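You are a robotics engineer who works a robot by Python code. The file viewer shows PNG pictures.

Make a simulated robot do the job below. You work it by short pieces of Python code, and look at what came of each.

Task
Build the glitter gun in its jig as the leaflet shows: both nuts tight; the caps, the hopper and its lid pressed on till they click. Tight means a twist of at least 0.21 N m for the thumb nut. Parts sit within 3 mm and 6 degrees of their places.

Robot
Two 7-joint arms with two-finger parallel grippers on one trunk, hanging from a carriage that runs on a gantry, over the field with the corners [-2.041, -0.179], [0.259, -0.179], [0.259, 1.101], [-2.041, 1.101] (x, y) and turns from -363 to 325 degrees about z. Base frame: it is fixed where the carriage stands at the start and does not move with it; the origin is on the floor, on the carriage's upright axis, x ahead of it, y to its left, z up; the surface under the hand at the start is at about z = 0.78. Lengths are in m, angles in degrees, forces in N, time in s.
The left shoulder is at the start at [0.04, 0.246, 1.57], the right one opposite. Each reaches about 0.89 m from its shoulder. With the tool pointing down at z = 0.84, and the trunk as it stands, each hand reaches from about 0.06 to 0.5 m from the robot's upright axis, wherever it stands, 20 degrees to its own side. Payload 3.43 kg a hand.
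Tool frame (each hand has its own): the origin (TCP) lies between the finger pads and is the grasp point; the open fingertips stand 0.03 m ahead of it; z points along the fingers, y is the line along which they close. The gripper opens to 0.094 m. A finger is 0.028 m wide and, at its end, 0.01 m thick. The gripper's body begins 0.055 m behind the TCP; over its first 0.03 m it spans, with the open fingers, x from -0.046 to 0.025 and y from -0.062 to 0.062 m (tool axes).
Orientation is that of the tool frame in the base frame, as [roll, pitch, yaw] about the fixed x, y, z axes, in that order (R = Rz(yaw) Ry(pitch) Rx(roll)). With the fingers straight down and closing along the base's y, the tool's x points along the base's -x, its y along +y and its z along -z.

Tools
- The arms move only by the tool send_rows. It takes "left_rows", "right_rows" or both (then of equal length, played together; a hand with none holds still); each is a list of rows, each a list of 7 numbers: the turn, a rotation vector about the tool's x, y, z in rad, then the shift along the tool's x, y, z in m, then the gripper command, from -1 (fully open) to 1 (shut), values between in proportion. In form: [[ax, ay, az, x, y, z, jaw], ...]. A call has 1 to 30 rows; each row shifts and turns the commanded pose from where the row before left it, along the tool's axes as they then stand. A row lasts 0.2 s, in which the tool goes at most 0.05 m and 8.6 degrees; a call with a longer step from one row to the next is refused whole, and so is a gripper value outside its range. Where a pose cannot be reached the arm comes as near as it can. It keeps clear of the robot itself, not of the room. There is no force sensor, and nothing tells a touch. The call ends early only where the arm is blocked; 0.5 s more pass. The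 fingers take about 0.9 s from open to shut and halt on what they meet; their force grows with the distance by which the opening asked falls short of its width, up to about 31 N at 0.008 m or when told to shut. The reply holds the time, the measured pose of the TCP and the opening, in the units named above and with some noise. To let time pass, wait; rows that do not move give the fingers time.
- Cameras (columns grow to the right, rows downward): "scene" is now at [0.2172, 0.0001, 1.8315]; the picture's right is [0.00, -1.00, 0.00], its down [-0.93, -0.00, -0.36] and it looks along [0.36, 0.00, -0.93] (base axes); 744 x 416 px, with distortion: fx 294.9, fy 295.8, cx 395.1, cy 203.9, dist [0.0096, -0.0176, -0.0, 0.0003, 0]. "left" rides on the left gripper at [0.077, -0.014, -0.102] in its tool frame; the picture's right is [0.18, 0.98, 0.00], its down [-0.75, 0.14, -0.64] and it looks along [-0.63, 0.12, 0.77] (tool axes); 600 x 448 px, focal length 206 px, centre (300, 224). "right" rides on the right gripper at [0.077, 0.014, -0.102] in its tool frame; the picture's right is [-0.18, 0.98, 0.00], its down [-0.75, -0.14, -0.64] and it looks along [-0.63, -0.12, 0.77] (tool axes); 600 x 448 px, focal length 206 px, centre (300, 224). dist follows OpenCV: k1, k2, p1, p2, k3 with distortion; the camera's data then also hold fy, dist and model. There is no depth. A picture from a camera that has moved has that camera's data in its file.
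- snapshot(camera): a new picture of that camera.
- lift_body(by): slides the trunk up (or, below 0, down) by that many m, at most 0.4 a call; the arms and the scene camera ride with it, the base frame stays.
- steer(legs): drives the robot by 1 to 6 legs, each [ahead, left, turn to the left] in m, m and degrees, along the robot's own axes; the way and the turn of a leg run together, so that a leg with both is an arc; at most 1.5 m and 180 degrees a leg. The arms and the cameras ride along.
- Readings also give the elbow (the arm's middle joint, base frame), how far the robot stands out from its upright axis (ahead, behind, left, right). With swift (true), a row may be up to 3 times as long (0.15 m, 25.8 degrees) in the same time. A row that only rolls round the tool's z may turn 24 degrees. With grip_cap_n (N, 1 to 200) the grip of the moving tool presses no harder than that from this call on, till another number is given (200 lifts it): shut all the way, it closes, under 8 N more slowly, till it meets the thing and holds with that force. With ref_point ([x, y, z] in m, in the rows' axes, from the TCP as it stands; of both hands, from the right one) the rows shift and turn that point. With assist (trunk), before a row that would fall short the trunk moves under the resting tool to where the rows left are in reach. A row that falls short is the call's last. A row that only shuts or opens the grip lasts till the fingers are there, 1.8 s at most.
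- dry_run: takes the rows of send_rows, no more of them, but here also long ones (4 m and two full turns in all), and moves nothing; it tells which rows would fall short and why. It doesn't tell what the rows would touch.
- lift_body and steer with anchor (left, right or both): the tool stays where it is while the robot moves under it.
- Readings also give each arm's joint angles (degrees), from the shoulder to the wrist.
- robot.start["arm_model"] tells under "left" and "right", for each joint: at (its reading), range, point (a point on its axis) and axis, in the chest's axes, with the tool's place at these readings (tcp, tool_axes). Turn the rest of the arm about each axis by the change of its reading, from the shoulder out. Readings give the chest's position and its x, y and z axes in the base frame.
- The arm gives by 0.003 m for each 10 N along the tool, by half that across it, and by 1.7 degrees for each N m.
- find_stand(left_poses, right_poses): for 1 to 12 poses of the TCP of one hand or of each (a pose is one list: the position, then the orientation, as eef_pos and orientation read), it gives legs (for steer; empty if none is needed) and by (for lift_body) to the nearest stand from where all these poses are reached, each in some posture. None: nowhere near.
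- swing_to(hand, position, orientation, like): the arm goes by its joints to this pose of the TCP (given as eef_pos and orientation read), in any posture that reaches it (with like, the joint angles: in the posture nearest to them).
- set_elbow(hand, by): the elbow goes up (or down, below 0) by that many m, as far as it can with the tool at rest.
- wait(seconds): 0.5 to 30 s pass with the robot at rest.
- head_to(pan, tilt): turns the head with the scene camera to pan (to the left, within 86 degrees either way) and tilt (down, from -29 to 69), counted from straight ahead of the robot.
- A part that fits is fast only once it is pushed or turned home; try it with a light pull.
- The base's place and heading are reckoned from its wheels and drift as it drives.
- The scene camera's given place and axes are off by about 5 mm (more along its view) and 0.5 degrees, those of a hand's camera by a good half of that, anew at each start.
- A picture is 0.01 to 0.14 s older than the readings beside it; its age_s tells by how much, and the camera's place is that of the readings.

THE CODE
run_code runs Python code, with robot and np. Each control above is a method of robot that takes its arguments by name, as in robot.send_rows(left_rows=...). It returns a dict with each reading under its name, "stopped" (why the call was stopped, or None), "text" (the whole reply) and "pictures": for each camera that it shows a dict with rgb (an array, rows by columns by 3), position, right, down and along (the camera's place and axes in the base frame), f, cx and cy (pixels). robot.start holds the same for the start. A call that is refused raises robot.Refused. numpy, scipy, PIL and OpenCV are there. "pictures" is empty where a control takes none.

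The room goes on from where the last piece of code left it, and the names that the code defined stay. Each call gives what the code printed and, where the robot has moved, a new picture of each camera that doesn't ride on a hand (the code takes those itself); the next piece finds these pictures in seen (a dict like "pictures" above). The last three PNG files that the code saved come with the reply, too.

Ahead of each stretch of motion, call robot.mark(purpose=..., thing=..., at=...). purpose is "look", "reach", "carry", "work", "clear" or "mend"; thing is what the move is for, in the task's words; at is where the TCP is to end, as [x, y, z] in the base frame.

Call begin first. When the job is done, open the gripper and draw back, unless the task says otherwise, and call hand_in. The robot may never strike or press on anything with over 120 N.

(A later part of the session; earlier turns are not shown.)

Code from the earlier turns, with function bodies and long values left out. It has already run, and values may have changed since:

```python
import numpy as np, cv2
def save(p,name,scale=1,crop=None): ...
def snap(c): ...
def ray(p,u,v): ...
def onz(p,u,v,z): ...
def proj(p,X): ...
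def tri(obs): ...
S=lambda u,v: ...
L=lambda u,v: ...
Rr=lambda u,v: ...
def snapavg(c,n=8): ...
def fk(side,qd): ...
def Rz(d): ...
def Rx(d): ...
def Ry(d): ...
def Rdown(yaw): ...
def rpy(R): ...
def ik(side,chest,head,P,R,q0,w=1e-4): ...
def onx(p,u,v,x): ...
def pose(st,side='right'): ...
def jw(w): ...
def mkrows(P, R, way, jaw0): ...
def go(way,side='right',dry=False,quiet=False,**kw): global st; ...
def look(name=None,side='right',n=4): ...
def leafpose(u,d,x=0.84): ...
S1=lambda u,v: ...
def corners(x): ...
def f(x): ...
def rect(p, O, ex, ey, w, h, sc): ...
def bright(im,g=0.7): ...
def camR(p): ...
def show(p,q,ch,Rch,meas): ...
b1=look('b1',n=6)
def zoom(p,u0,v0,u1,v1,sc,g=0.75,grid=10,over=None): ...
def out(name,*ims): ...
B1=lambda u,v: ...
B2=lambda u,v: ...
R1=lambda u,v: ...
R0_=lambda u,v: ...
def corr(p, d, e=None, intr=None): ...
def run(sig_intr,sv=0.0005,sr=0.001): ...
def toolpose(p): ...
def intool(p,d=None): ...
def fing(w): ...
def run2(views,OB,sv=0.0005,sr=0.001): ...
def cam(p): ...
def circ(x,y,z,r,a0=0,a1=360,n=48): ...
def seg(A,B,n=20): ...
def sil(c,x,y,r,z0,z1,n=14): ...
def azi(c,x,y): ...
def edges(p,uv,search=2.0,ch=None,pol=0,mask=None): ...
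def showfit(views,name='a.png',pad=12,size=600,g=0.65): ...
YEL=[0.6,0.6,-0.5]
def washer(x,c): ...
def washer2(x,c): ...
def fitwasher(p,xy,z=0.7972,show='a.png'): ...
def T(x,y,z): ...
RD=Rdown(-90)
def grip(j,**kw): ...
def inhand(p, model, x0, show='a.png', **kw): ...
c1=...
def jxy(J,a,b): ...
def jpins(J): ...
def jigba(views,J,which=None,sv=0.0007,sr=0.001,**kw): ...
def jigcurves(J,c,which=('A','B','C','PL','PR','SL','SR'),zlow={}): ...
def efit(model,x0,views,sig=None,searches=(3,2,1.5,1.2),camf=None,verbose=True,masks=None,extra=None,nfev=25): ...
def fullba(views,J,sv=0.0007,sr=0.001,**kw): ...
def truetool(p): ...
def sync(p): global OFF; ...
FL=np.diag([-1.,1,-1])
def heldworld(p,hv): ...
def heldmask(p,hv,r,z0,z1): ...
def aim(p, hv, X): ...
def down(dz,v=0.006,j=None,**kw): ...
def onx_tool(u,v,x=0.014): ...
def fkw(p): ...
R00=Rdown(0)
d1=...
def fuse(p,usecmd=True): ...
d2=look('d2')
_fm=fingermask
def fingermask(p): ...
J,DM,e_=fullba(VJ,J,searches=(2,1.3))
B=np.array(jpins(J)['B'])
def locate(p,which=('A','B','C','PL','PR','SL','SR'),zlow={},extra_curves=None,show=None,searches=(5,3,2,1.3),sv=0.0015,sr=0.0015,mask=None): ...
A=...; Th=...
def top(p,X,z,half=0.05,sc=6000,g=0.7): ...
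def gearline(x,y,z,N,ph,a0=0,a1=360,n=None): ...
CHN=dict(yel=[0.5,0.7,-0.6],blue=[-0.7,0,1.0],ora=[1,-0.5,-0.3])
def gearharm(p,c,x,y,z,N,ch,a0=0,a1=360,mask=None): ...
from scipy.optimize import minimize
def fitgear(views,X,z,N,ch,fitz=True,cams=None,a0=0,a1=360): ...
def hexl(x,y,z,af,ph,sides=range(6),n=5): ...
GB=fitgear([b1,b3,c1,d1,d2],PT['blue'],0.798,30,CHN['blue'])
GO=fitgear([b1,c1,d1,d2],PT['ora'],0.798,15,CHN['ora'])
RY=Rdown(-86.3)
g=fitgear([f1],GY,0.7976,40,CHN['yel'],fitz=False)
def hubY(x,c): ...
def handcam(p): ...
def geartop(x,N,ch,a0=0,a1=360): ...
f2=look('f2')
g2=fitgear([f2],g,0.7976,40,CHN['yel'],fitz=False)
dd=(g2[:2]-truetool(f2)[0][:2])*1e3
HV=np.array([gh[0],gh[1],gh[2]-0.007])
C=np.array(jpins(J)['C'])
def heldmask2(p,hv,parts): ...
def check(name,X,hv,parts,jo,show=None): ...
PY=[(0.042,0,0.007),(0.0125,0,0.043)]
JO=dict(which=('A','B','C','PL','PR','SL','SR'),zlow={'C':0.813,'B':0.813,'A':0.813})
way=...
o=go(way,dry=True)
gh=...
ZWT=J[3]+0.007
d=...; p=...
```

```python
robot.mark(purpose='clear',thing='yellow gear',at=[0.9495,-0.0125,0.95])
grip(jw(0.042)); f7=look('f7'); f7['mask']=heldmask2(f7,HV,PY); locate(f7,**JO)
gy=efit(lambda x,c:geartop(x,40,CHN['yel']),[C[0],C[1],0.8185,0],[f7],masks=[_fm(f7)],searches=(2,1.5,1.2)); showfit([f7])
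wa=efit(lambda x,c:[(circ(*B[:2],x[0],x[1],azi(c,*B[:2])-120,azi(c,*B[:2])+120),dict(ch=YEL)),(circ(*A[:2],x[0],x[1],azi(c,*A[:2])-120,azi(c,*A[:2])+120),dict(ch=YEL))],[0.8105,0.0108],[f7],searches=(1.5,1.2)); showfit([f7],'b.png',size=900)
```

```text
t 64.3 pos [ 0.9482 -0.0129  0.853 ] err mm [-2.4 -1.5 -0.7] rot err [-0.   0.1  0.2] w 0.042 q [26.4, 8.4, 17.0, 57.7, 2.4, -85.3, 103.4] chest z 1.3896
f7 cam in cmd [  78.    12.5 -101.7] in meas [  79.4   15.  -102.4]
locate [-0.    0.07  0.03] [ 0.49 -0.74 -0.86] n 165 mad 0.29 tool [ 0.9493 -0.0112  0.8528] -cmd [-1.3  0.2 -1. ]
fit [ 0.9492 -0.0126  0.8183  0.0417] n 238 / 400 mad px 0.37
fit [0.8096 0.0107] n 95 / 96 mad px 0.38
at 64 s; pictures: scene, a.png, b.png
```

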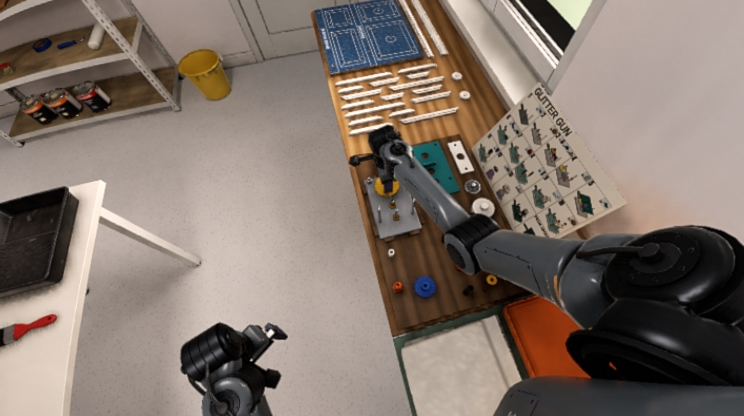

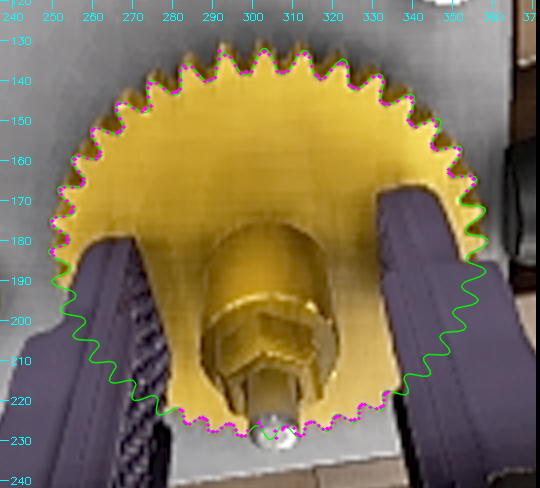

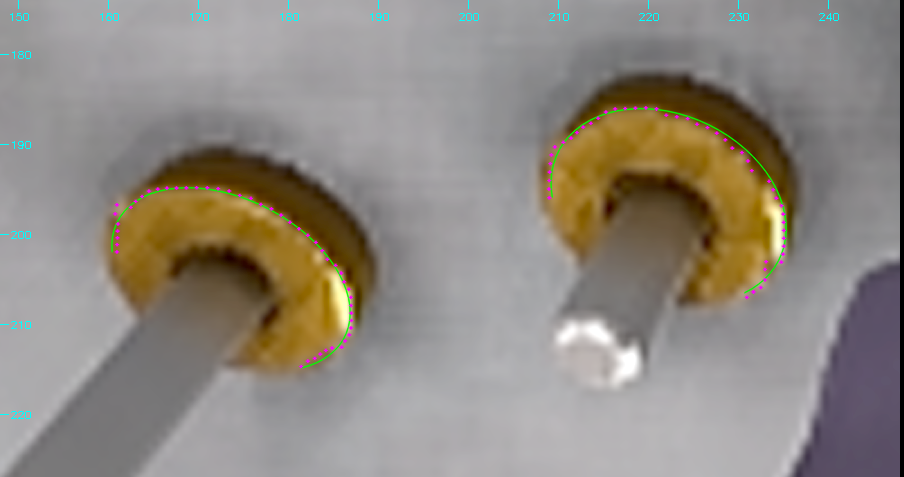

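```python
RB=Rdown(-6.4); OFF=np.array([-0.002,0.0002,-0.002])
way=[(T(0.9495,-0.012,0.915),RD,None,0.04),(T(0.915,-0.012,0.955),Rdown(-80),None),(T(0.78,-0.02,0.955),Rdown(-48),None),(T(GB[0],GB[1],0.875),RB,jw(0.044))]
robot.mark(purpose='reach',thing='blue gear',at=[0.607,-0.033,0.830])
go(way); h1=look('h1'); fuse(h1)
def fitgear(views,X,z,N,ch,fitz=True,cams=None,a0=0,a1=360,rng=3):
    ms=[fingermask(p) for p in views]; cs=cams or [cam(p) for p in views]
    H=lambda x:[gearharm(p,c,x[0]*1e-3,x[1]*1e-3,(x[2]*1e-3 if fitz else z),N,ch,a0,a1,m) for p,c,m in zip(views,cs,ms)]
    x0=np.array([X[0],X[1],z])*1e3
    x0=max([x0+[a,b,0] for a in np.arange(-rng,rng+.1,1) for b in np.arange(-rng,rng+.1,1)],key=lambda x:abs(sum(H(x))))
    o=minimize(lambda x:-abs(sum(H(x))),x0,method='Nelder-Mead',options=dict(initial_simplex=np.vstack([x0,x0+np.eye(3)*0.5]),xatol=0.02,fatol=1e-3))
    h=H(o.x); ph=np.degrees(np.angle(sum(h)))/N
    print('gear',np.round(o.x,2),'phase',round(ph,2),[(float(round(abs(a),1)),float(round(np.degrees(np.angle(a))/N,2))) for a in h])
    return np.r_[o.x[:2]*1e-3,o.x[2]*1e-3 if fitz else z,ph]
g=fitgear([h1],GB,0.7976,30,CHN['blue'],fitz=False)
out('a.png',zoom(h1,230,90,380,250,6,over=[(proj(cam(h1),gearline(*g[:3],30,g[3])),(255,0,0),'l')]))
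if np.hypot(*(g[:2]-GB[:2]))<0.003:
    go([(T(g[0],g[1],0.842),RB,None,0.03),(T(g[0],g[1],0.830),RB,None,0.008)])
    h2=look('h2'); fuse(h2); g2=fitgear([h2],g,0.7976,30,CHN['blue'],fitz=False); dd=(g2[:2]-truetool(h2)[0][:2])*1e3; print(dd)
    if np.abs(dd).max()<2.5:
        grip(1.0); h3=look('h3')
        zt=0.7976-truetool(h2)[0][2]
        gh=fitgear([h3],[0,0],zt,30,CHN['blue'],fitz=False,cams=[handcam(h3)])
        gh=inhand(h3,lambda x,c:geartop(x,30,CHN['blue']),gh,masks=[fingermask(h3)],searches=(1.5,1.2),show='b.png'); print(zt)
```

```text
t 67.8 pos [ 0.6067 -0.0336  0.8757] err mm [-2.4 -0.4 -1.3] rot err [ 0.2  -0.02 -0.  ] w 0.0437 q [-28.1, -8.3, 11.3, 121.8, -32.5, -93.1, 59.8] chest z 1.3897
h1 cam in cmd [  78.6   13.7 -100.4] in meas [  76.3   14.6 -101.6]
fused [ 0.6069 -0.0331  0.8752] spread [0.2 0.5 0.5]
gear [606.86 -33.32 797.87] phase -0.46 [(13.4, -0.46)]
t 69.1 pos [ 0.6062 -0.0336  0.8311] err mm [-2.9 -0.2 -0.7] rot err [ 0.2  -0.02 -0.1 ] w 0.0437 q [-27.9, -1.5, 7.2, 114.1, -30.4, -85.6, 64.6] chest z 1.3897
h2 cam in cmd [  78.5   15.2 -101. ] in meas [  75.7   16.  -101.6]
fused [ 0.6068 -0.0331  0.8303] spread [0.4 0.5 0.7]
gear [606.76 -32.51 797.62] phase -0.44 [(7.4, -0.44)]
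[-0.06537904  0.54601877]
t 70.2 pos [ 0.6064 -0.0338  0.8311] err mm [-2.7 -0.4 -0.7] rot err [ 0.2  -0.02 -0.1 ] w 0.0225 q [-27.9, -1.4, 7.1, 114.1, -30.3, -85.6, 64.6] chest z 1.3897
h3 cam in cmd [  78.4   15.2 -101. ] in meas [  75.8   16.1 -101.6]
gear [  0.25  -0.08 -32.76] phase -5.83 [(5.9, -5.83)]
fit [-0.     -0.     -0.0321 -5.8661] n 145 / 300 mad px 0.26
-0.03274590666592114
at 70 s; pictures: scene, a.png, b.png
```

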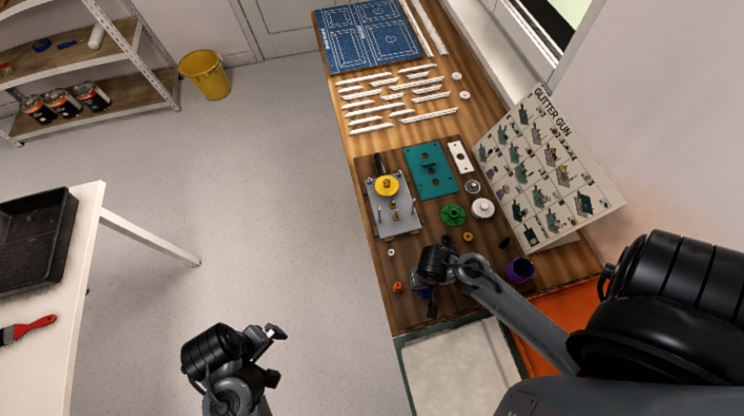

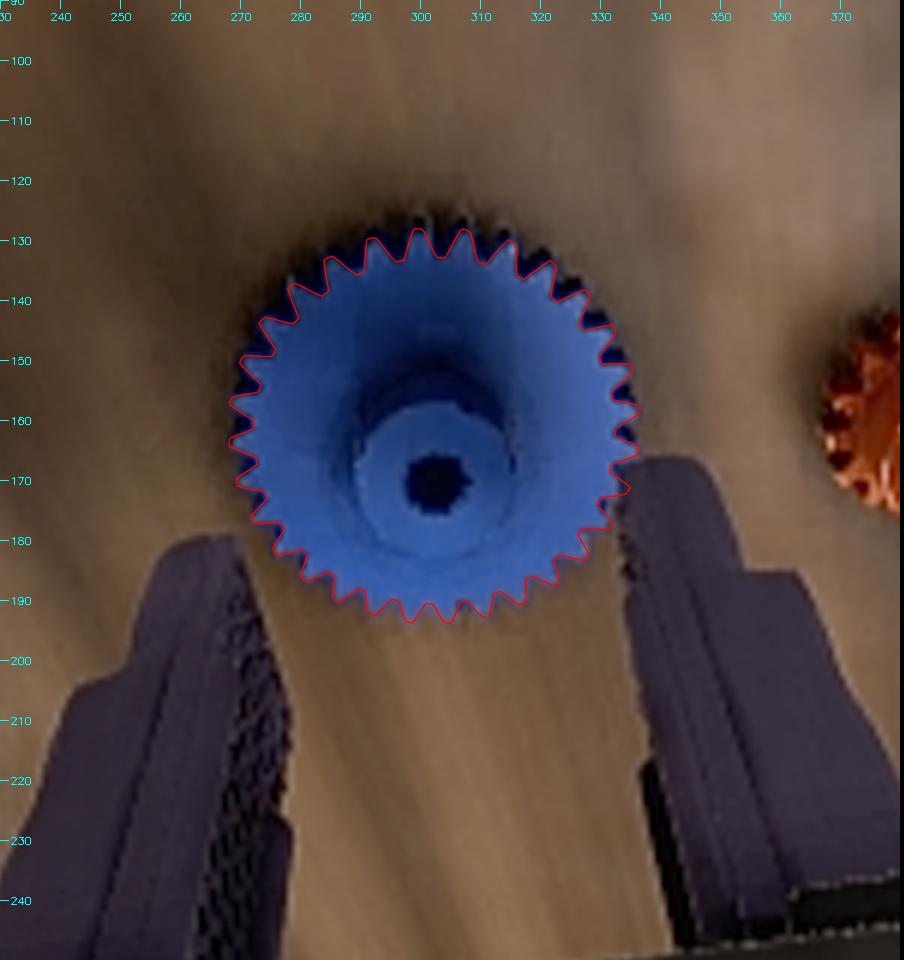

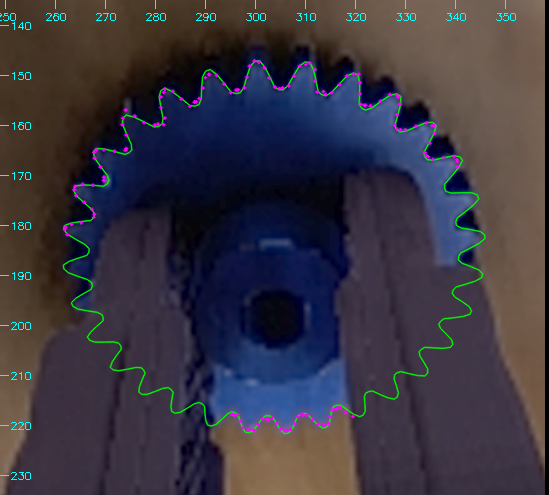

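```python
HV=np.array([0.0001,0,-0.0324-0.008]); PB=[(0.032,0,0.008),(0.0125,0,0.021)]; B=np.array(jpins(J)['B']); OFF=np.array([-0.0003,0.0002,-0.0028])
JO=dict(which=('A','C','PL','PR'),zlow={'C':0.855,'B':0.813,'A':0.813})
robot.mark(purpose='carry',thing='blue gear',at=[0.8797,-0.0126,0.851])
way=[(T(0.607,-0.033,0.865),RB,None,0.04),(T(0.68,-0.022,0.912),Rdown(-3),None),(T(0.76,-0.0127,0.925),R00,None),(T(0.868,-0.0127,0.922),R00,None,0.04),(T(B[0],B[1],0.908),R00,None),(Th(B+[0,0,0.006],R00,HV),R00,None,0.016)]
o=go(way,dry=True)
if 'every row' in o['text']:
    go(way); p,d=check('h4',B,HV,PB,JO,show='a.png')
    gh=inhand(p,lambda x,c:geartop(x,30,CHN['blue']),gh,masks=[_fm(p)],searches=(1.5,1.2),show='b.png')
```

```text
11 rows: every row is in reach
t 72.9 pos [ 0.8795 -0.0129  0.879 ] err mm [-0.3 -0.  -1.9] rot err [ 0.1 -0.1 -0.3] w 0.0225 q [14.5, 3.7, 21.8, 79.8, -23.1, -95.1, 36.1] chest z 1.3894
h4 cam in cmd [ 76.5  15.9 -99. ] in meas [  76.1   15.7 -101. ]
locate [-0.09  0.03 -0.04] [ 1.14 -0.65  1.15] n 177 mad 0.21 tool [ 0.8812 -0.0125  0.8792] -cmd [ 1.4  0.4 -1.7]
held-target mm [1.64 0.13 7.08]
fit [-0.0014  0.0002 -0.0296 -5.9303] n 146 / 300 mad px 0.36
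at 73 s; pictures: scene, a.png, b.png
```

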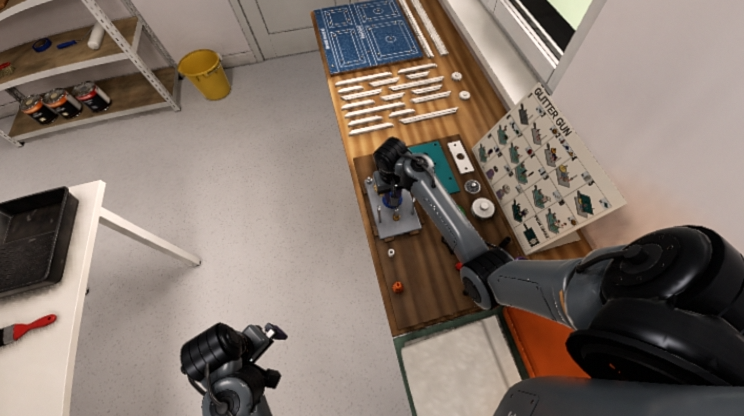

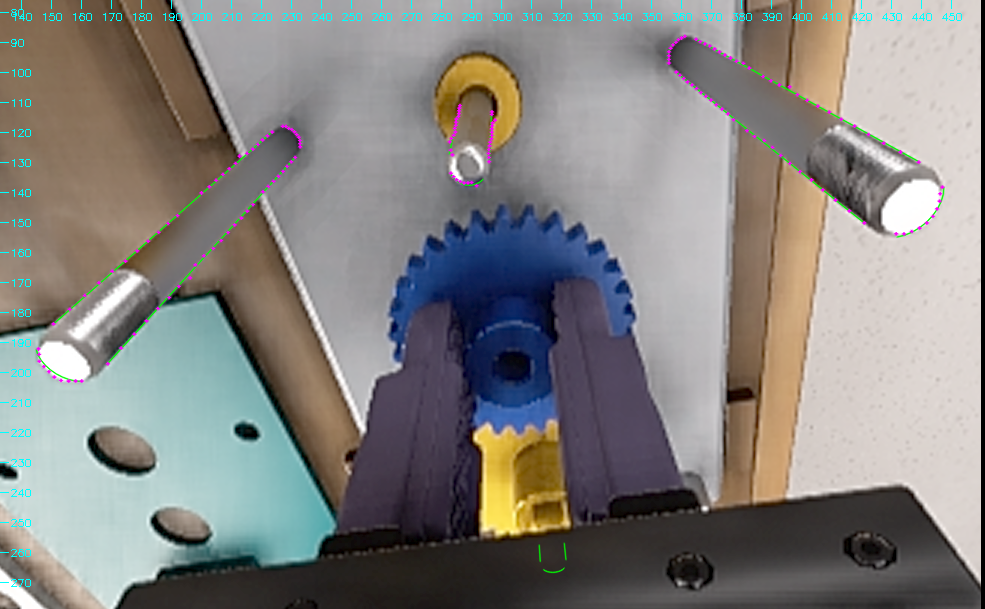

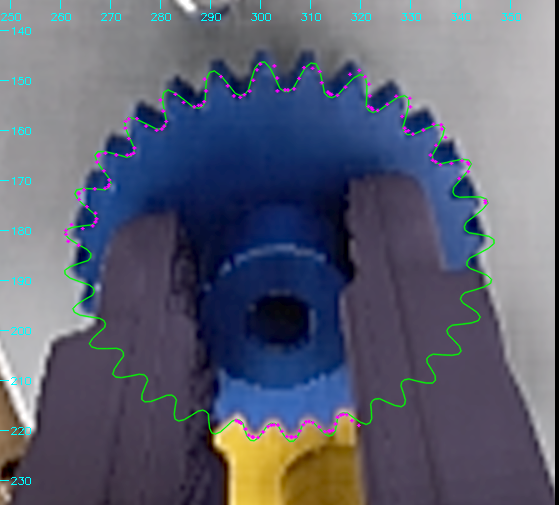

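```python
go([(aim(p,HV,B+[0.0003,0,0.0015]),R00,None)])
p,d=check('h5',B,HV,PB,JO)
if np.hypot(*d[:2])<0.9:
    go([(aim(p,HV,[B[0]+0.0005,B[1],0.8205]),R00,None,0.004)])
    p,d=check('h6',[B[0],B[1],0.8185],HV,PB,JO)
    gy=np.array([C[0],C[1],0.8183,0.04])
    out('a.png',zoom(p,255,135,355,260,8,over=[(proj(cam(p),gearline(*gy[:3],40,gy[3],160,200)),(255,0,0),'l')]))
```

```text
t 73.6 pos [ 0.8784 -0.0141  0.8721] err mm [-0.1 -1.1 -3.2] rot err [-0.   0.1 -0. ] w 0.0225 q [14.3, 3.9, 21.4, 79.0, -23.0, -94.2, 36.0] chest z 1.3894
h5 cam in cmd [ 77.   15.5 -99.1] in meas [  77.1   16.6 -102.2]
locate [-0.15 -0.09  0.08] [ 1.21 -0.18  0.47] n 170 mad 0.18 tool [ 0.8794 -0.012   0.8728] -cmd [ 0.9  0.9 -2.5]
held-target mm [-0.28  0.55  0.74]
t 74.6 pos [ 0.8782 -0.014   0.8617] err mm [-1.1 -0.5 -1.7] rot err [ 0.1 -0.  -0. ] w 0.0225 q [14.1, 4.4, 21.0, 77.3, -22.7, -92.2, 36.0] chest z 1.3894
h6 cam in cmd [ 78.   14.2 -99.9] in meas [  76.9   14.9 -101.6]
locate [-0.09 -0.06  0.06] [1.78 0.37 0.5 ] n 170 mad 0.17 tool [ 0.88   -0.0131  0.8619] -cmd [ 0.7  0.5 -1.5]
held-target mm [ 0.36 -0.4   2.98]
at 75 s; pictures: scene, a.png
```

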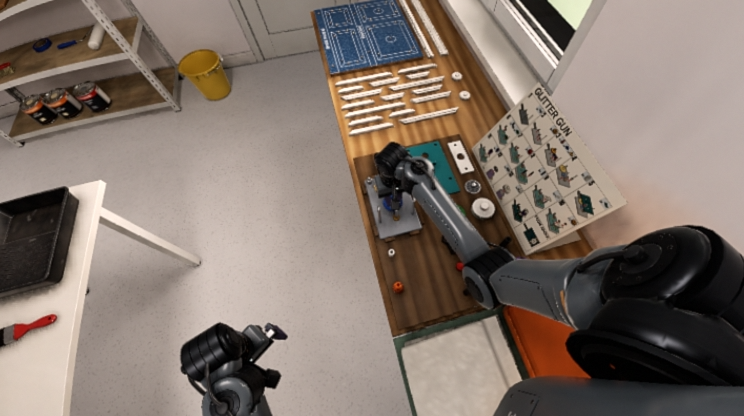

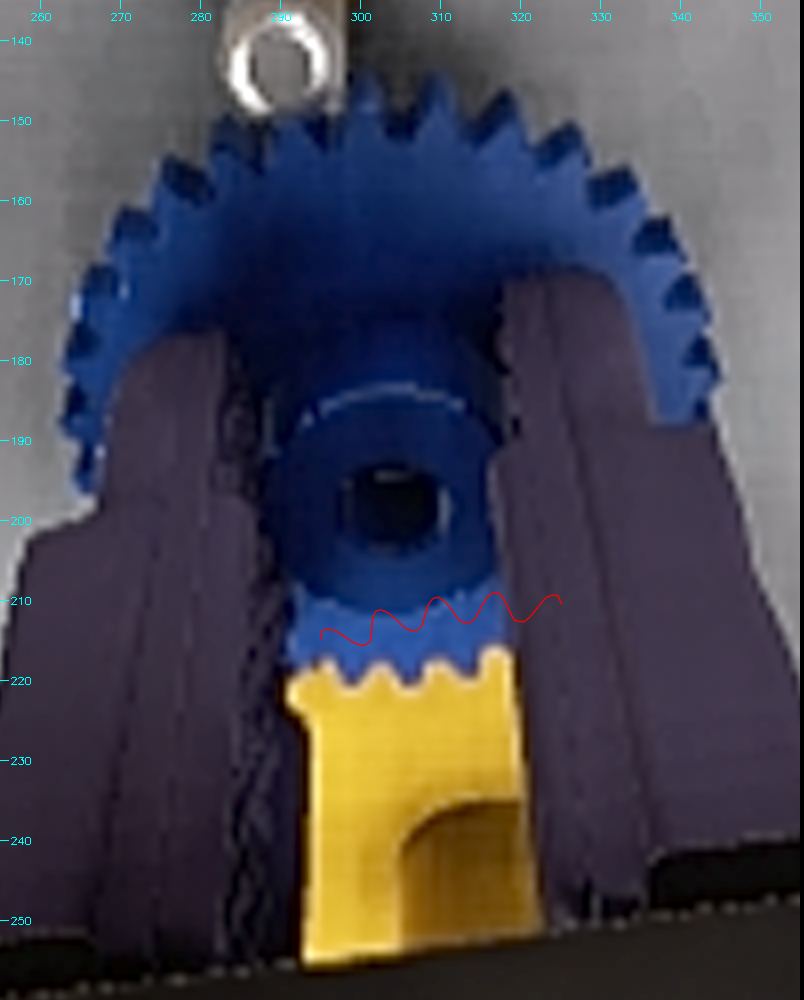

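```python
ZWT=0.8106
go([(aim(p,HV,[B[0]+0.0003,B[1],ZWT-0.0005]),R00,None,0.004)])
p,d=check('h7',[B[0],B[1],ZWT],HV,PB,JO); h7=p
if d[2]<2.5:
    robot.mark(purpose='clear',thing='blue gear',at=[0.8797,-0.0126,0.92])
    grip(jw(0.042)); h8=look('h8'); h8['mask']=heldmask2(h8,HV,PB); locate(h8,**JO); p=h8
    gb=fitgear([h8],B,0.8183,30,CHN['blue'],rng=1,cams=[cam(h8)]) if False else None
    m=h8.pop('mask'); gb=fitgear([h8],B,0.8183,30,CHN['blue'],rng=1); h8['mask']=m
out('a.png',zoom(h7,255,135,355,260,6),zoom(p,255,135,355,260,6))
```

```text
t 75.4 pos [ 0.8784 -0.0135  0.8501] err mm [-0.8 -0.4 -1.9] rot err [-0.   0.1 -0. ] w 0.0225 q [14.1, 5.1, 20.0, 75.2, -22.2, -90.3, 36.3] chest z 1.3894
h7 cam in cmd [  78.7   16.  -100.7] in meas [  78.1   16.4 -102.5]
locate [-0.12 -0.07  0.02] [ 2.41 -1.38 -0.53] n 163 mad 0.18 tool [ 0.8798 -0.0128  0.8503] -cmd [ 0.6  0.3 -1.7]
held-target mm [ 0.19 -0.23 -0.72]
t 76.2 pos [ 0.8778 -0.0133  0.8513] err mm [-1.4 -0.2 -0.7] rot err [-0.1  0.1  0. ] w 0.0414 q [13.9, 5.0, 19.9, 75.4, -22.2, -90.4, 36.4] chest z 1.3894
h8 cam in cmd [ 79.7  14.5 -99.6] in meas [  78.5   14.5 -100.2]
locate [-0.07  0.04  0.12] [2.2  0.27 0.27] n 158 mad 0.15 tool [ 0.8785 -0.0127  0.8499] -cmd [-0.7  0.5 -2.1]
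gear [879.33 -12.56 818.42] phase -5.97 [(7.5, -5.97)]
at 76 s; pictures: scene, a.png
```

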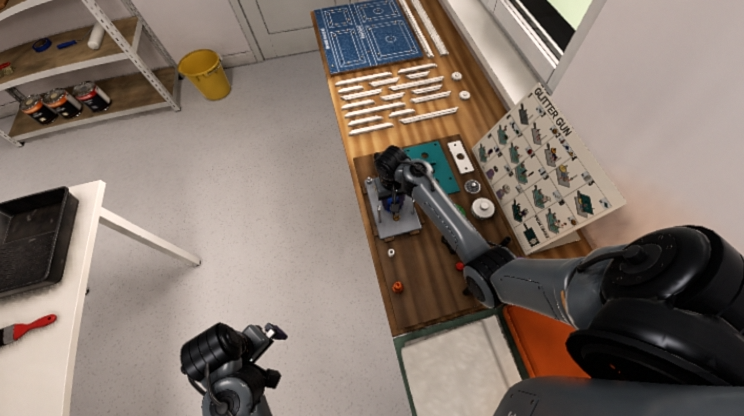

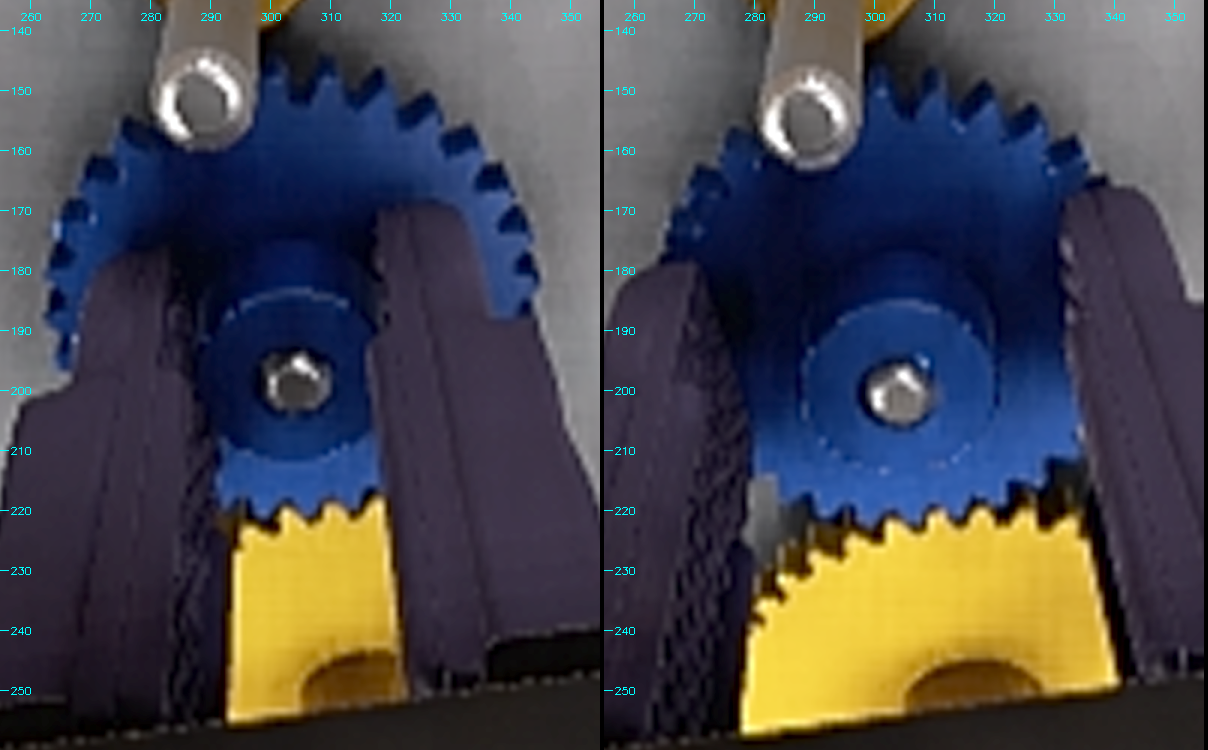

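```python
def hubO(x,c):
    a=azi(c,x[0],x[1]); return hexl(x[0],x[1],x[2],x[3],x[4])+[circ(x[0],x[1],x[5],x[6],a-80,a+80,20)]
ho=efit(hubO,[GO[0],GO[1],0.830,0.009,33,0.809,0.012],[b1,c1,d1,d2,h1],searches=(2,1.5,1.2),masks=[fingermask(p) for p in [b1,c1,d1,d2,h1]])
ims=[]
for p in (c1,d2,h1):
    uv=proj(cam(p),[GO[0],GO[1],0.812])[0]; ov=[(proj(cam(p),k),(0,255,0),'l') for k in hubO(ho,cam(p))+hexl(ho[0],ho[1],ho[2]-0.002,0.016,ho[4])]
    ims.append(zoom(p,uv[0]-38,uv[1]-38,uv[0]+38,uv[1]+38,7,0.6,over=ov))
out('a.png',*ims)
```

```text
fit [ 0.626   0.0416  0.8286  0.0092 10.9817  0.8113  0.0126] n 226 / 250 mad px 0.36
at 76 s; pictures: a.png
```

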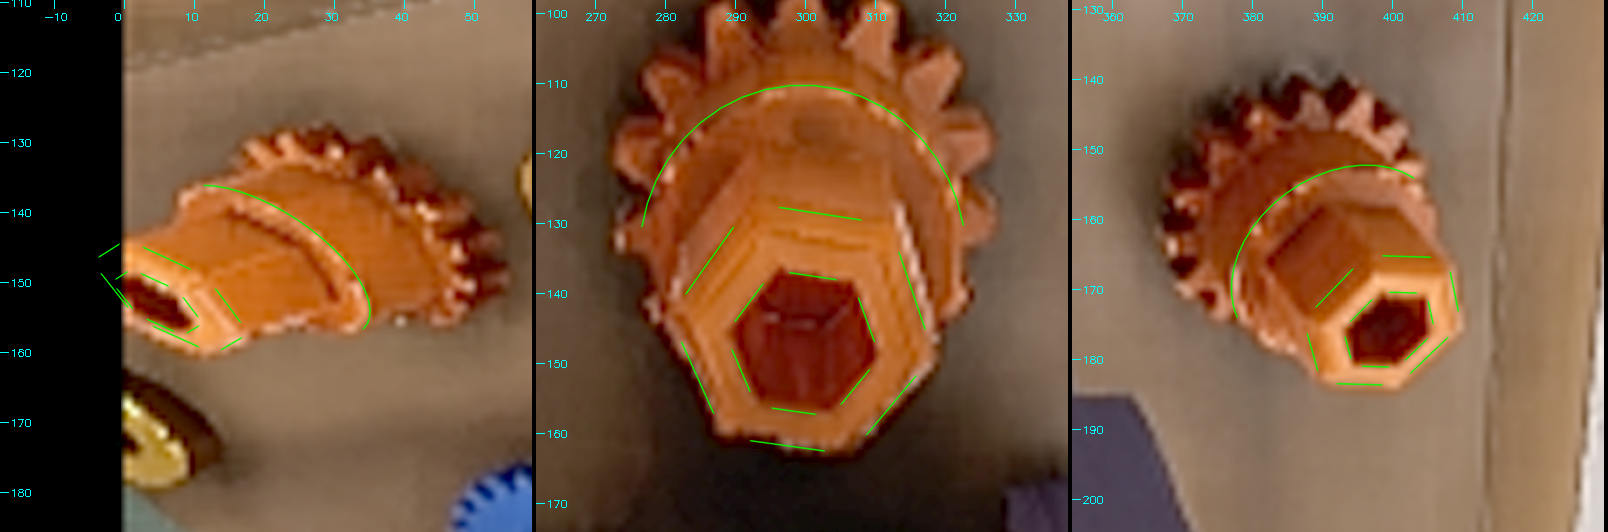

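```python
RO=Rdown(-111.1); OFF=np.array([-0.002,0.0002,-0.002])
way=[(T(0.8797,-0.0127,0.90),R00,None,0.04),(T(0.865,-0.0127,0.918),R00,None),(T(0.785,-0.0127,0.92),Rdown(-8),jw(0.036)),(T(GO[0],GO[1],0.885),RO,None,None,8.4)]
robot.mark(purpose='reach',thing='orange pinion',at=[0.626,0.042,0.845])
o=go(way,dry=True)
if 'every row' in o['text']:
    go(way); i1=look('i1'); fuse(i1)
    ho1=efit(lambda x,c:hubO([x[0],x[1],x[2],x[3],x[4],0.8125,0.012],c),[GO[0],GO[1],0.829,0.009,10],[i1],sig=[.003,.003,.0005,.001,5],searches=(3,2,1.5,1.2),masks=[fingermask(i1)])
    g=fitgear([i1],GO,0.7976,15,CHN['ora'],fitz=False)
    out('a.png',zoom(i1,265,120,345,210,10,over=efit.over[0]+[(proj(cam(i1),gearline(*g[:3],15,g[3])),(255,255,0),'l')]))
```

```text
18 rows: every row is in reach
t 80.3 pos [0.6255 0.0407 0.8865] err mm [-2.1 -0.7 -0.5] rot err [-0.13 -0.06 -0.1 ] w 0.0356 q [-17.1, 8.3, -17.1, 116.3, 19.8, -97.9, 145.1] chest z 1.3897
i1 cam in cmd [  76.5   12.5 -101.1] in meas [  77.8   14.2 -101.7]
fused [0.6255 0.0415 0.8858] spread [0.2 0.5 0.7]
fit [0.6271 0.0421 0.8305 0.0088 9.6042] n 50 / 50 mad px 0.14
gear [627.08  41.97 797.24] phase 2.46 [(8.7, 2.46)]
at 80 s; pictures: scene, a.png
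```

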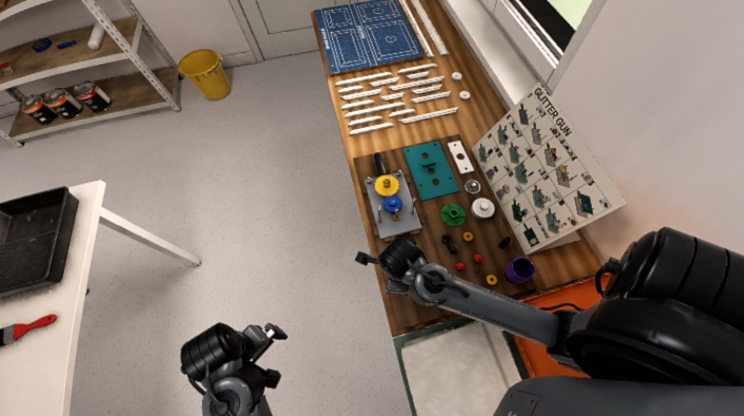

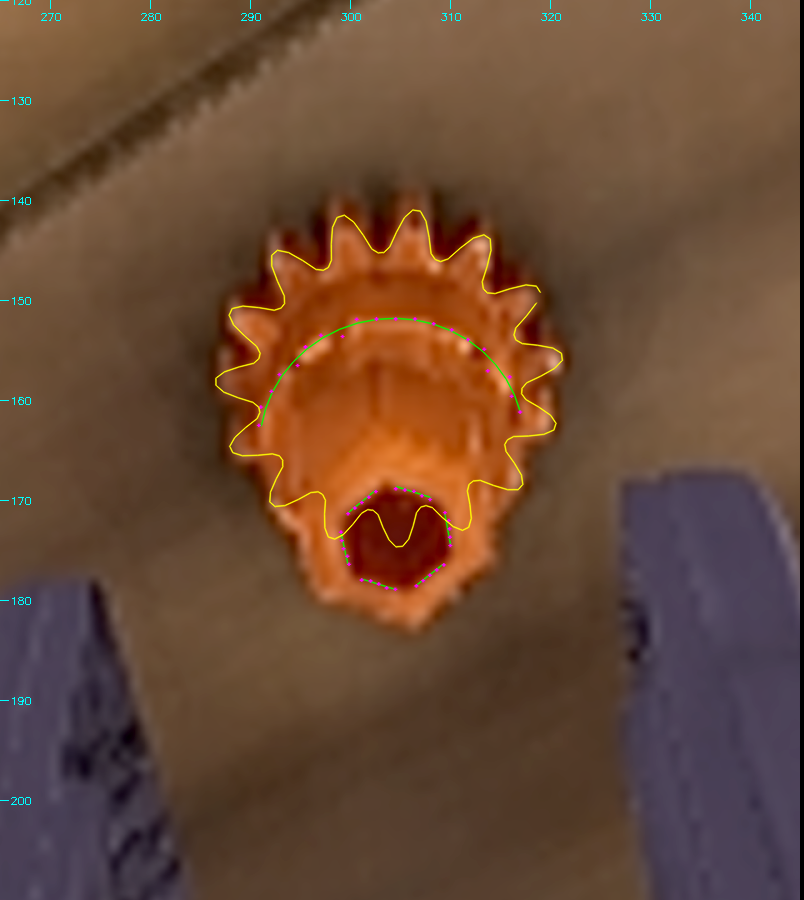

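```python
go([(T(g[0],g[1],0.857),RO,None,0.03),(T(g[0],g[1],0.8455),RO,None,0.008)])
i2=look('i2'); fuse(i2); g2=fitgear([i2],g,0.7976,15,CHN['ora'],fitz=False,rng=2); dd=(g2[:2]-truetool(i2)[0][:2])*1e3; print(dd)
if np.abs(dd).max()<2.5:
    grip(1.0); i3=look('i3')
    zt=0.7976-truetool(i2)[0][2]
    gh=fitgear([i3],[0,0],zt,15,CHN['ora'],fitz=False,cams=[handcam(i3)],rng=2)
    hh=inhand(i3,lambda x,c:hubO([x[0],x[1],zt+0.0327,x[2],x[3],zt+0.015,0.012],c),[gh[0],gh[1],0.009,0],masks=[fingermask(i3)],searches=(2,1.5,1.2),show=None); print(zt)
    out('a.png',zoom(i3,270,145,340,230,10,over=efit.over[0]+[(proj(handcam(i3),gearline(*gh[:3],15,gh[3])),(255,255,0),'l')]))
```

```text
t 81.3 pos [0.6284 0.0431 0.8439] err mm [-0.8  1.2 -2.8] rot err [0.13 0.06 0.  ] w 0.0356 q [-17.1, 5.1, -15.1, 109.1, 19.9, -91.3, 141.9] chest z 1.3897
i2 cam in cmd [ 78.2  12.5 -98.3] in meas [  77.6   13.5 -101. ]
fused [0.6279 0.0431 0.8439] spread [0.5 0.6 0.4]
gear [626.18  42.03 797.53] phase 1.92 [(5.6, 1.92)]
[-1.73974062 -1.09996861]
t 82.1 pos [0.6286 0.0429 0.8441] err mm [-0.6  1.  -2.6] rot err [0.13 0.06 0.  ] w 0.015 q [-17.2, 5.1, -15.1, 109.1, 19.9, -91.3, 141.9] chest z 1.3897
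i3 cam in cmd [ 78.1  12.6 -98.4] in meas [  77.5   13.4 -100.9]
gear [  0.68   1.63 -46.17] phase -1.25 [(3.8, -1.25)]
fit [ 0.0021  0.0001  0.0098 -2.4517] n 24 / 50 mad px 0.34
-0.04629602087416618
at 82 s; pictures: scene, a.png
```

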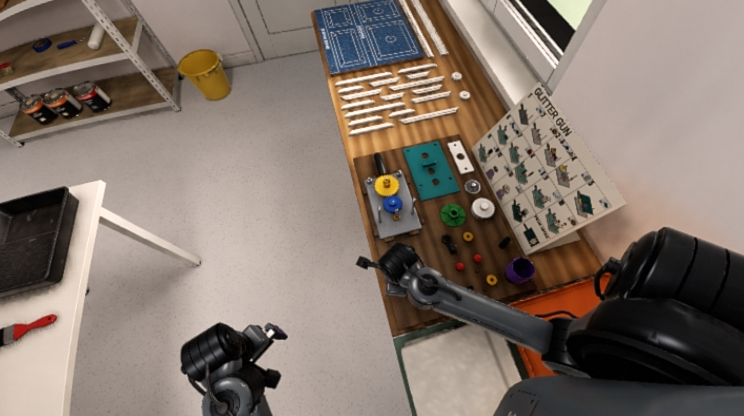

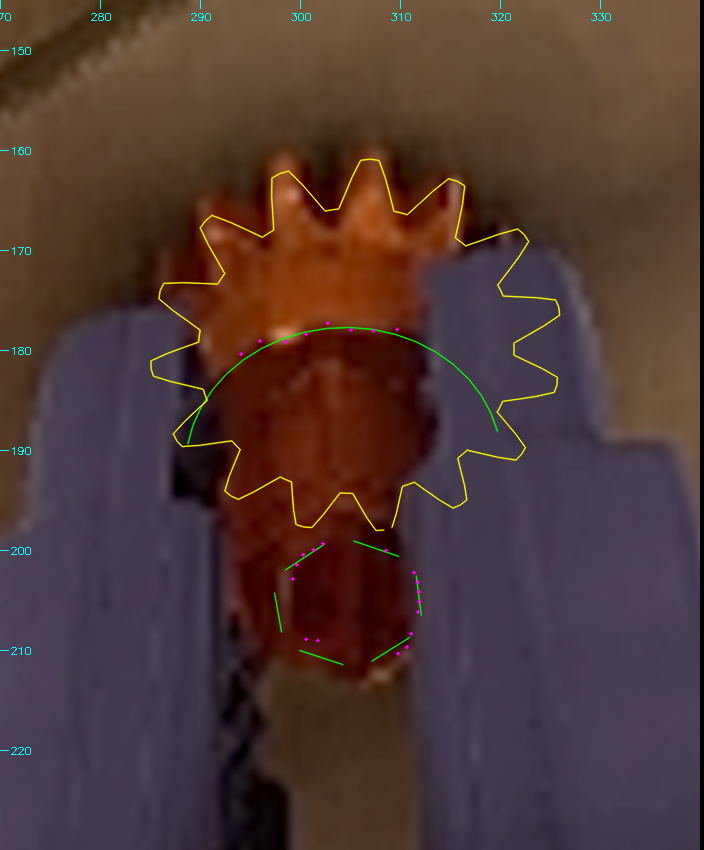

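```python
HV=np.array([0.0016,0,zt-0.008]); PO=[(0.017,0,0.008),(0.0125,0,0.041)]; OFF=np.array([-0.0003,-0.0003,-0.0025])
JO=dict(which=('A','C','PL','PR','SL','SR'),zlow={'C':0.855,'A':0.813})
robot.mark(purpose='carry',thing='orange pinion',at=[0.8348,-0.011,0.865])
way=[(T(0.628,0.043,0.885),RO,None,0.04),(T(0.70,0.015,0.925),Rdown(-100),None),(T(0.785,-0.011,0.938),RD,None),(T(0.83,-0.011,0.936),RD,None),(Th(A+[0,0,0.006],RD,HV),RD,None,0.012)]
o=go(way,dry=True)
if 'every row' in o['text']:
    go(way); p,d=check('i4',A,HV,PO,JO,show='b.png')
    def oraH(x,c):
        return [(gearline(x[0],x[1],zt,15,x[2],125,235),dict(ch=CHN['ora'])),circ(x[0],x[1],zt+0.015,0.012,130,230,16)]+hexl(x[0],x[1],zt+0.0327,0.009,x[3])
    hh=inhand(p,oraH,[0.0016,0,-6.5,0],searches=(1.5,1.2),show=None,masks=[_fm(p)])
    m=p.pop('mask'); gb=fitgear([p],B,0.8183,30,CHN['blue'],rng=1,a0=-100,a1=130); p['mask']=m
    out('a.png',zoom(p,270,145,340,230,10,over=efit.over[0]))
```

```text
10 rows: every row is in reach
t 84.6 pos [ 0.8345 -0.0112  0.9227] err mm [-0.6 -0.4 -1.4] rot err [-0.  -0.  -0.3] w 0.015 q [7.0, 3.6, 11.7, 96.1, 8.9, -103.8, 104.4] chest z 1.3899
i4 cam in cmd [  76.2   14.8 -101.2] in meas [  76.7   15.  -102.6]
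locate [-0.06  0.04  0.13] [ 0.88  0.14 -0.62] n 168 mad 0.35 tool [ 0.8363 -0.0113  0.9228] -cmd [ 1.2 -0.4 -1.4]
held-target mm [ 1.56 -0.05  7.12]
fit [ 0.0016  0.     -5.9991 -2.9484] n 61 / 91 mad px 0.28
gear [879.91 -14.16 815.39] phase -5.7 [(13.8, -5.7)]
at 85 s; pictures: scene, b.png, a.png
```

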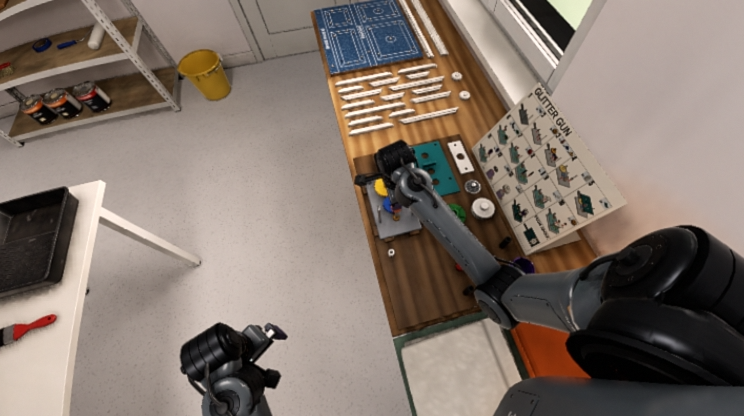

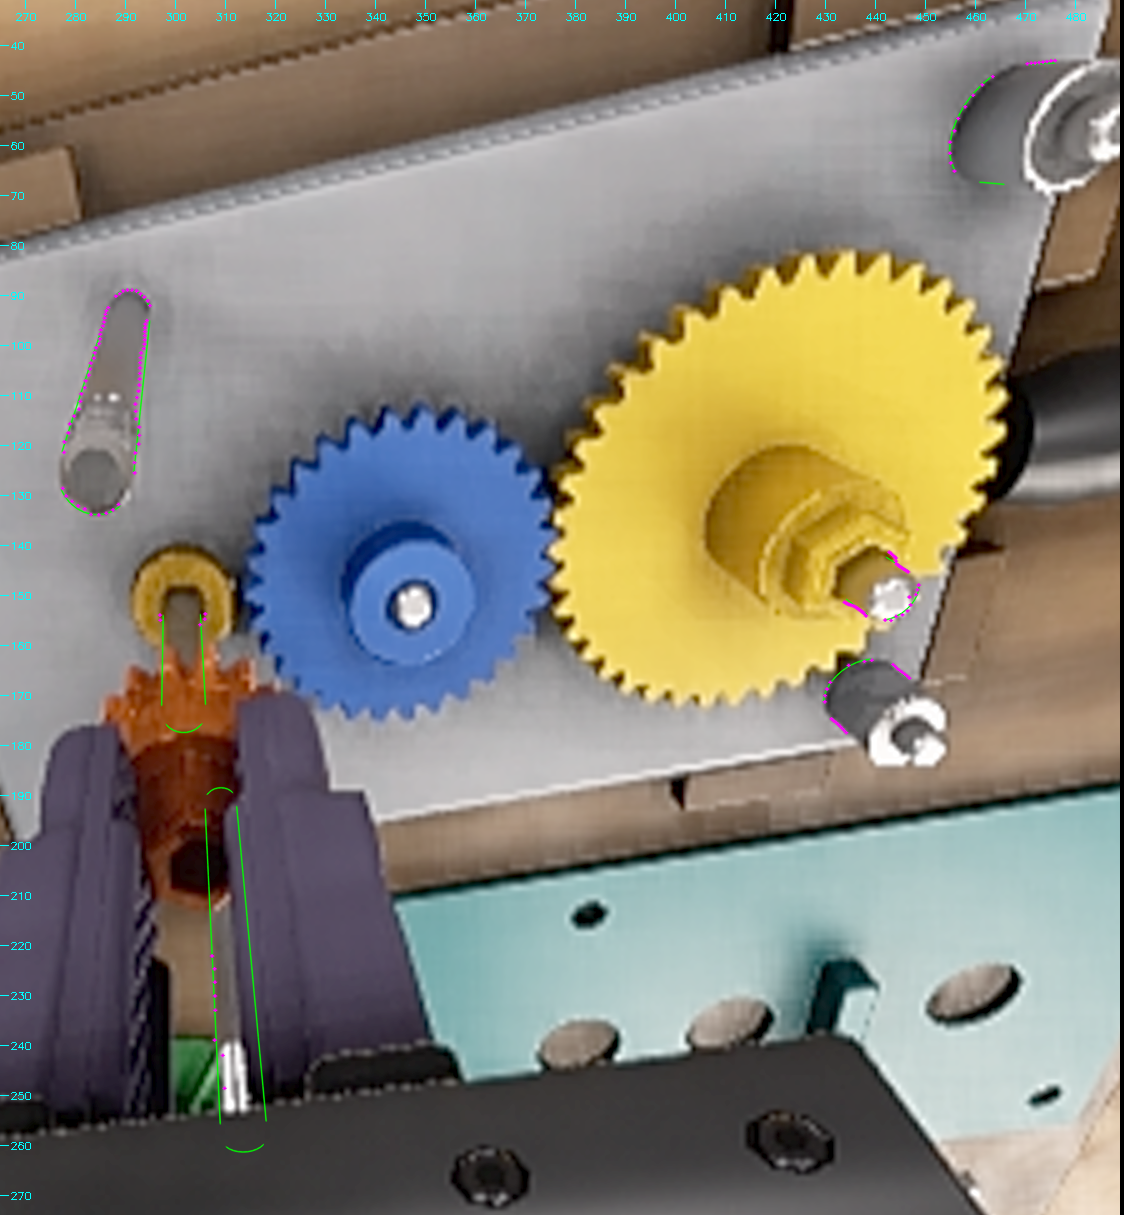

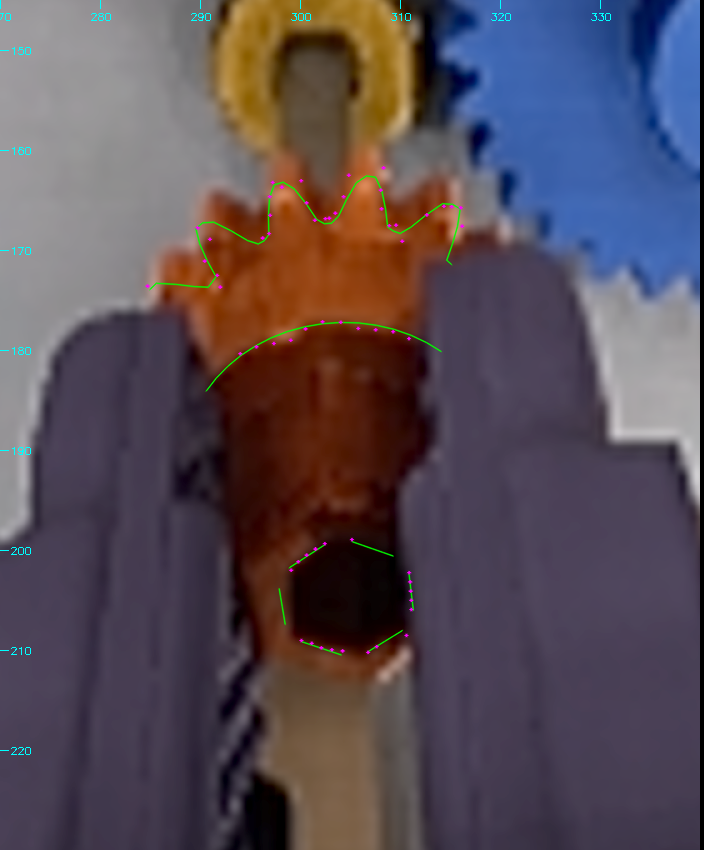

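```python
def gearsx(c): return [(gearline(C[0],C[1],0.8183,40,0.04,-150,150),dict(ch=CHN['yel'])),(gearline(B[0],B[1],0.8183,30,6.05,30,330),dict(ch=CHN['blue']))]
JO=dict(which=('A','C','PL','PR','SL','SR'),zlow={'C':0.855,'A':0.813},extra_curves=gearsx)
locate(p,**JO); print((heldworld(p,HV)-A)*1e3)
go([(aim(p,HV,A+[0.0002,0,0.0015]),RD,None)])
p,d=check('i5',A,HV,PO,JO)
if np.hypot(*d[:2])<0.9:
    go([(aim(p,HV,[A[0]+0.0003,A[1],A[2]-0.008]),RD,None,0.004)])
    p,d=check('i6',A,HV,PO,JO)
    if d[2]<-5.5:
        go([(aim(p,HV,[A[0]+0.0003,A[1],0.8205]),RD,None,0.009)])
        p,d=check('i7',[A[0],A[1],0.8185],HV,PO,JO)
out('a.png',zoom(p,260,135,400,250,8))
```

```text
locate [-0.06  0.02 -0.02] [ 1.1   0.32 -1.53] n 701 mad 0.42 tool [ 0.8363 -0.0111  0.9219] -cmd [ 1.3 -0.2 -2.3]
[1.61373607 0.14779336 6.21390343]
t 85.3 pos [ 0.8322 -0.012   0.9175] err mm [-1.5 -1.  -1.9] rot err [-0.  -0.  -0.3] w 0.015 q [6.6, 3.4, 11.7, 95.7, 9.0, -103.0, 104.3] chest z 1.3899
i5 cam in cmd [ 77.1  15.9 -98.6] in meas [  78.2   17.  -100.5]
locate [ 0.05 -0.08  0.03] [-0.2  -1.27  0.64] n 701 mad 0.45 tool [ 0.8348 -0.0119  0.9167] -cmd [ 1.1 -0.9 -2.8]
held-target mm [ 0.02 -0.63  1.03]
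t 86.4 pos [ 0.8335 -0.0105  0.9089] err mm [-0.4 -0.1 -1.5] rot err [ 0.1 -0.1 -0.3] w 0.015 q [6.3, 3.2, 11.6, 94.9, 9.2, -101.6, 104.3] chest z 1.3899
i6 cam in cmd [  76.1   13.3 -100. ] in meas [  76.4   13.5 -101.3]
locate [-0.2  -0.03 -0.09] [ 1.22  0.64 -0.26] n 662 mad 0.4 tool [ 0.8341 -0.0107  0.9084] -cmd [ 0.1 -0.4 -2. ]
held-target mm [-0.44  0.32 -7.23]
t 87.6 pos [ 0.8341 -0.0116  0.8751] err mm [-0.6 -0.9 -1.7] rot err [ 0.2 -0.  -0.3] w 0.015 q [6.4, 2.4, 12.3, 89.6, 9.4, -96.4, 103.2] chest z 1.3899
i7 cam in cmd [ 76.   15.8 -99.7] in meas [  77.3   16.  -101.1]
locate [-0.08 -0.03 -0.08] [-0.51  0.67 -0.52] n 626 mad 0.44 tool [ 0.8352 -0.011   0.8742] -cmd [ 0.5 -0.3 -2.6]
held-target mm [0.4  0.17 1.4 ]
at 88 s; pictures: scene, a.png
```

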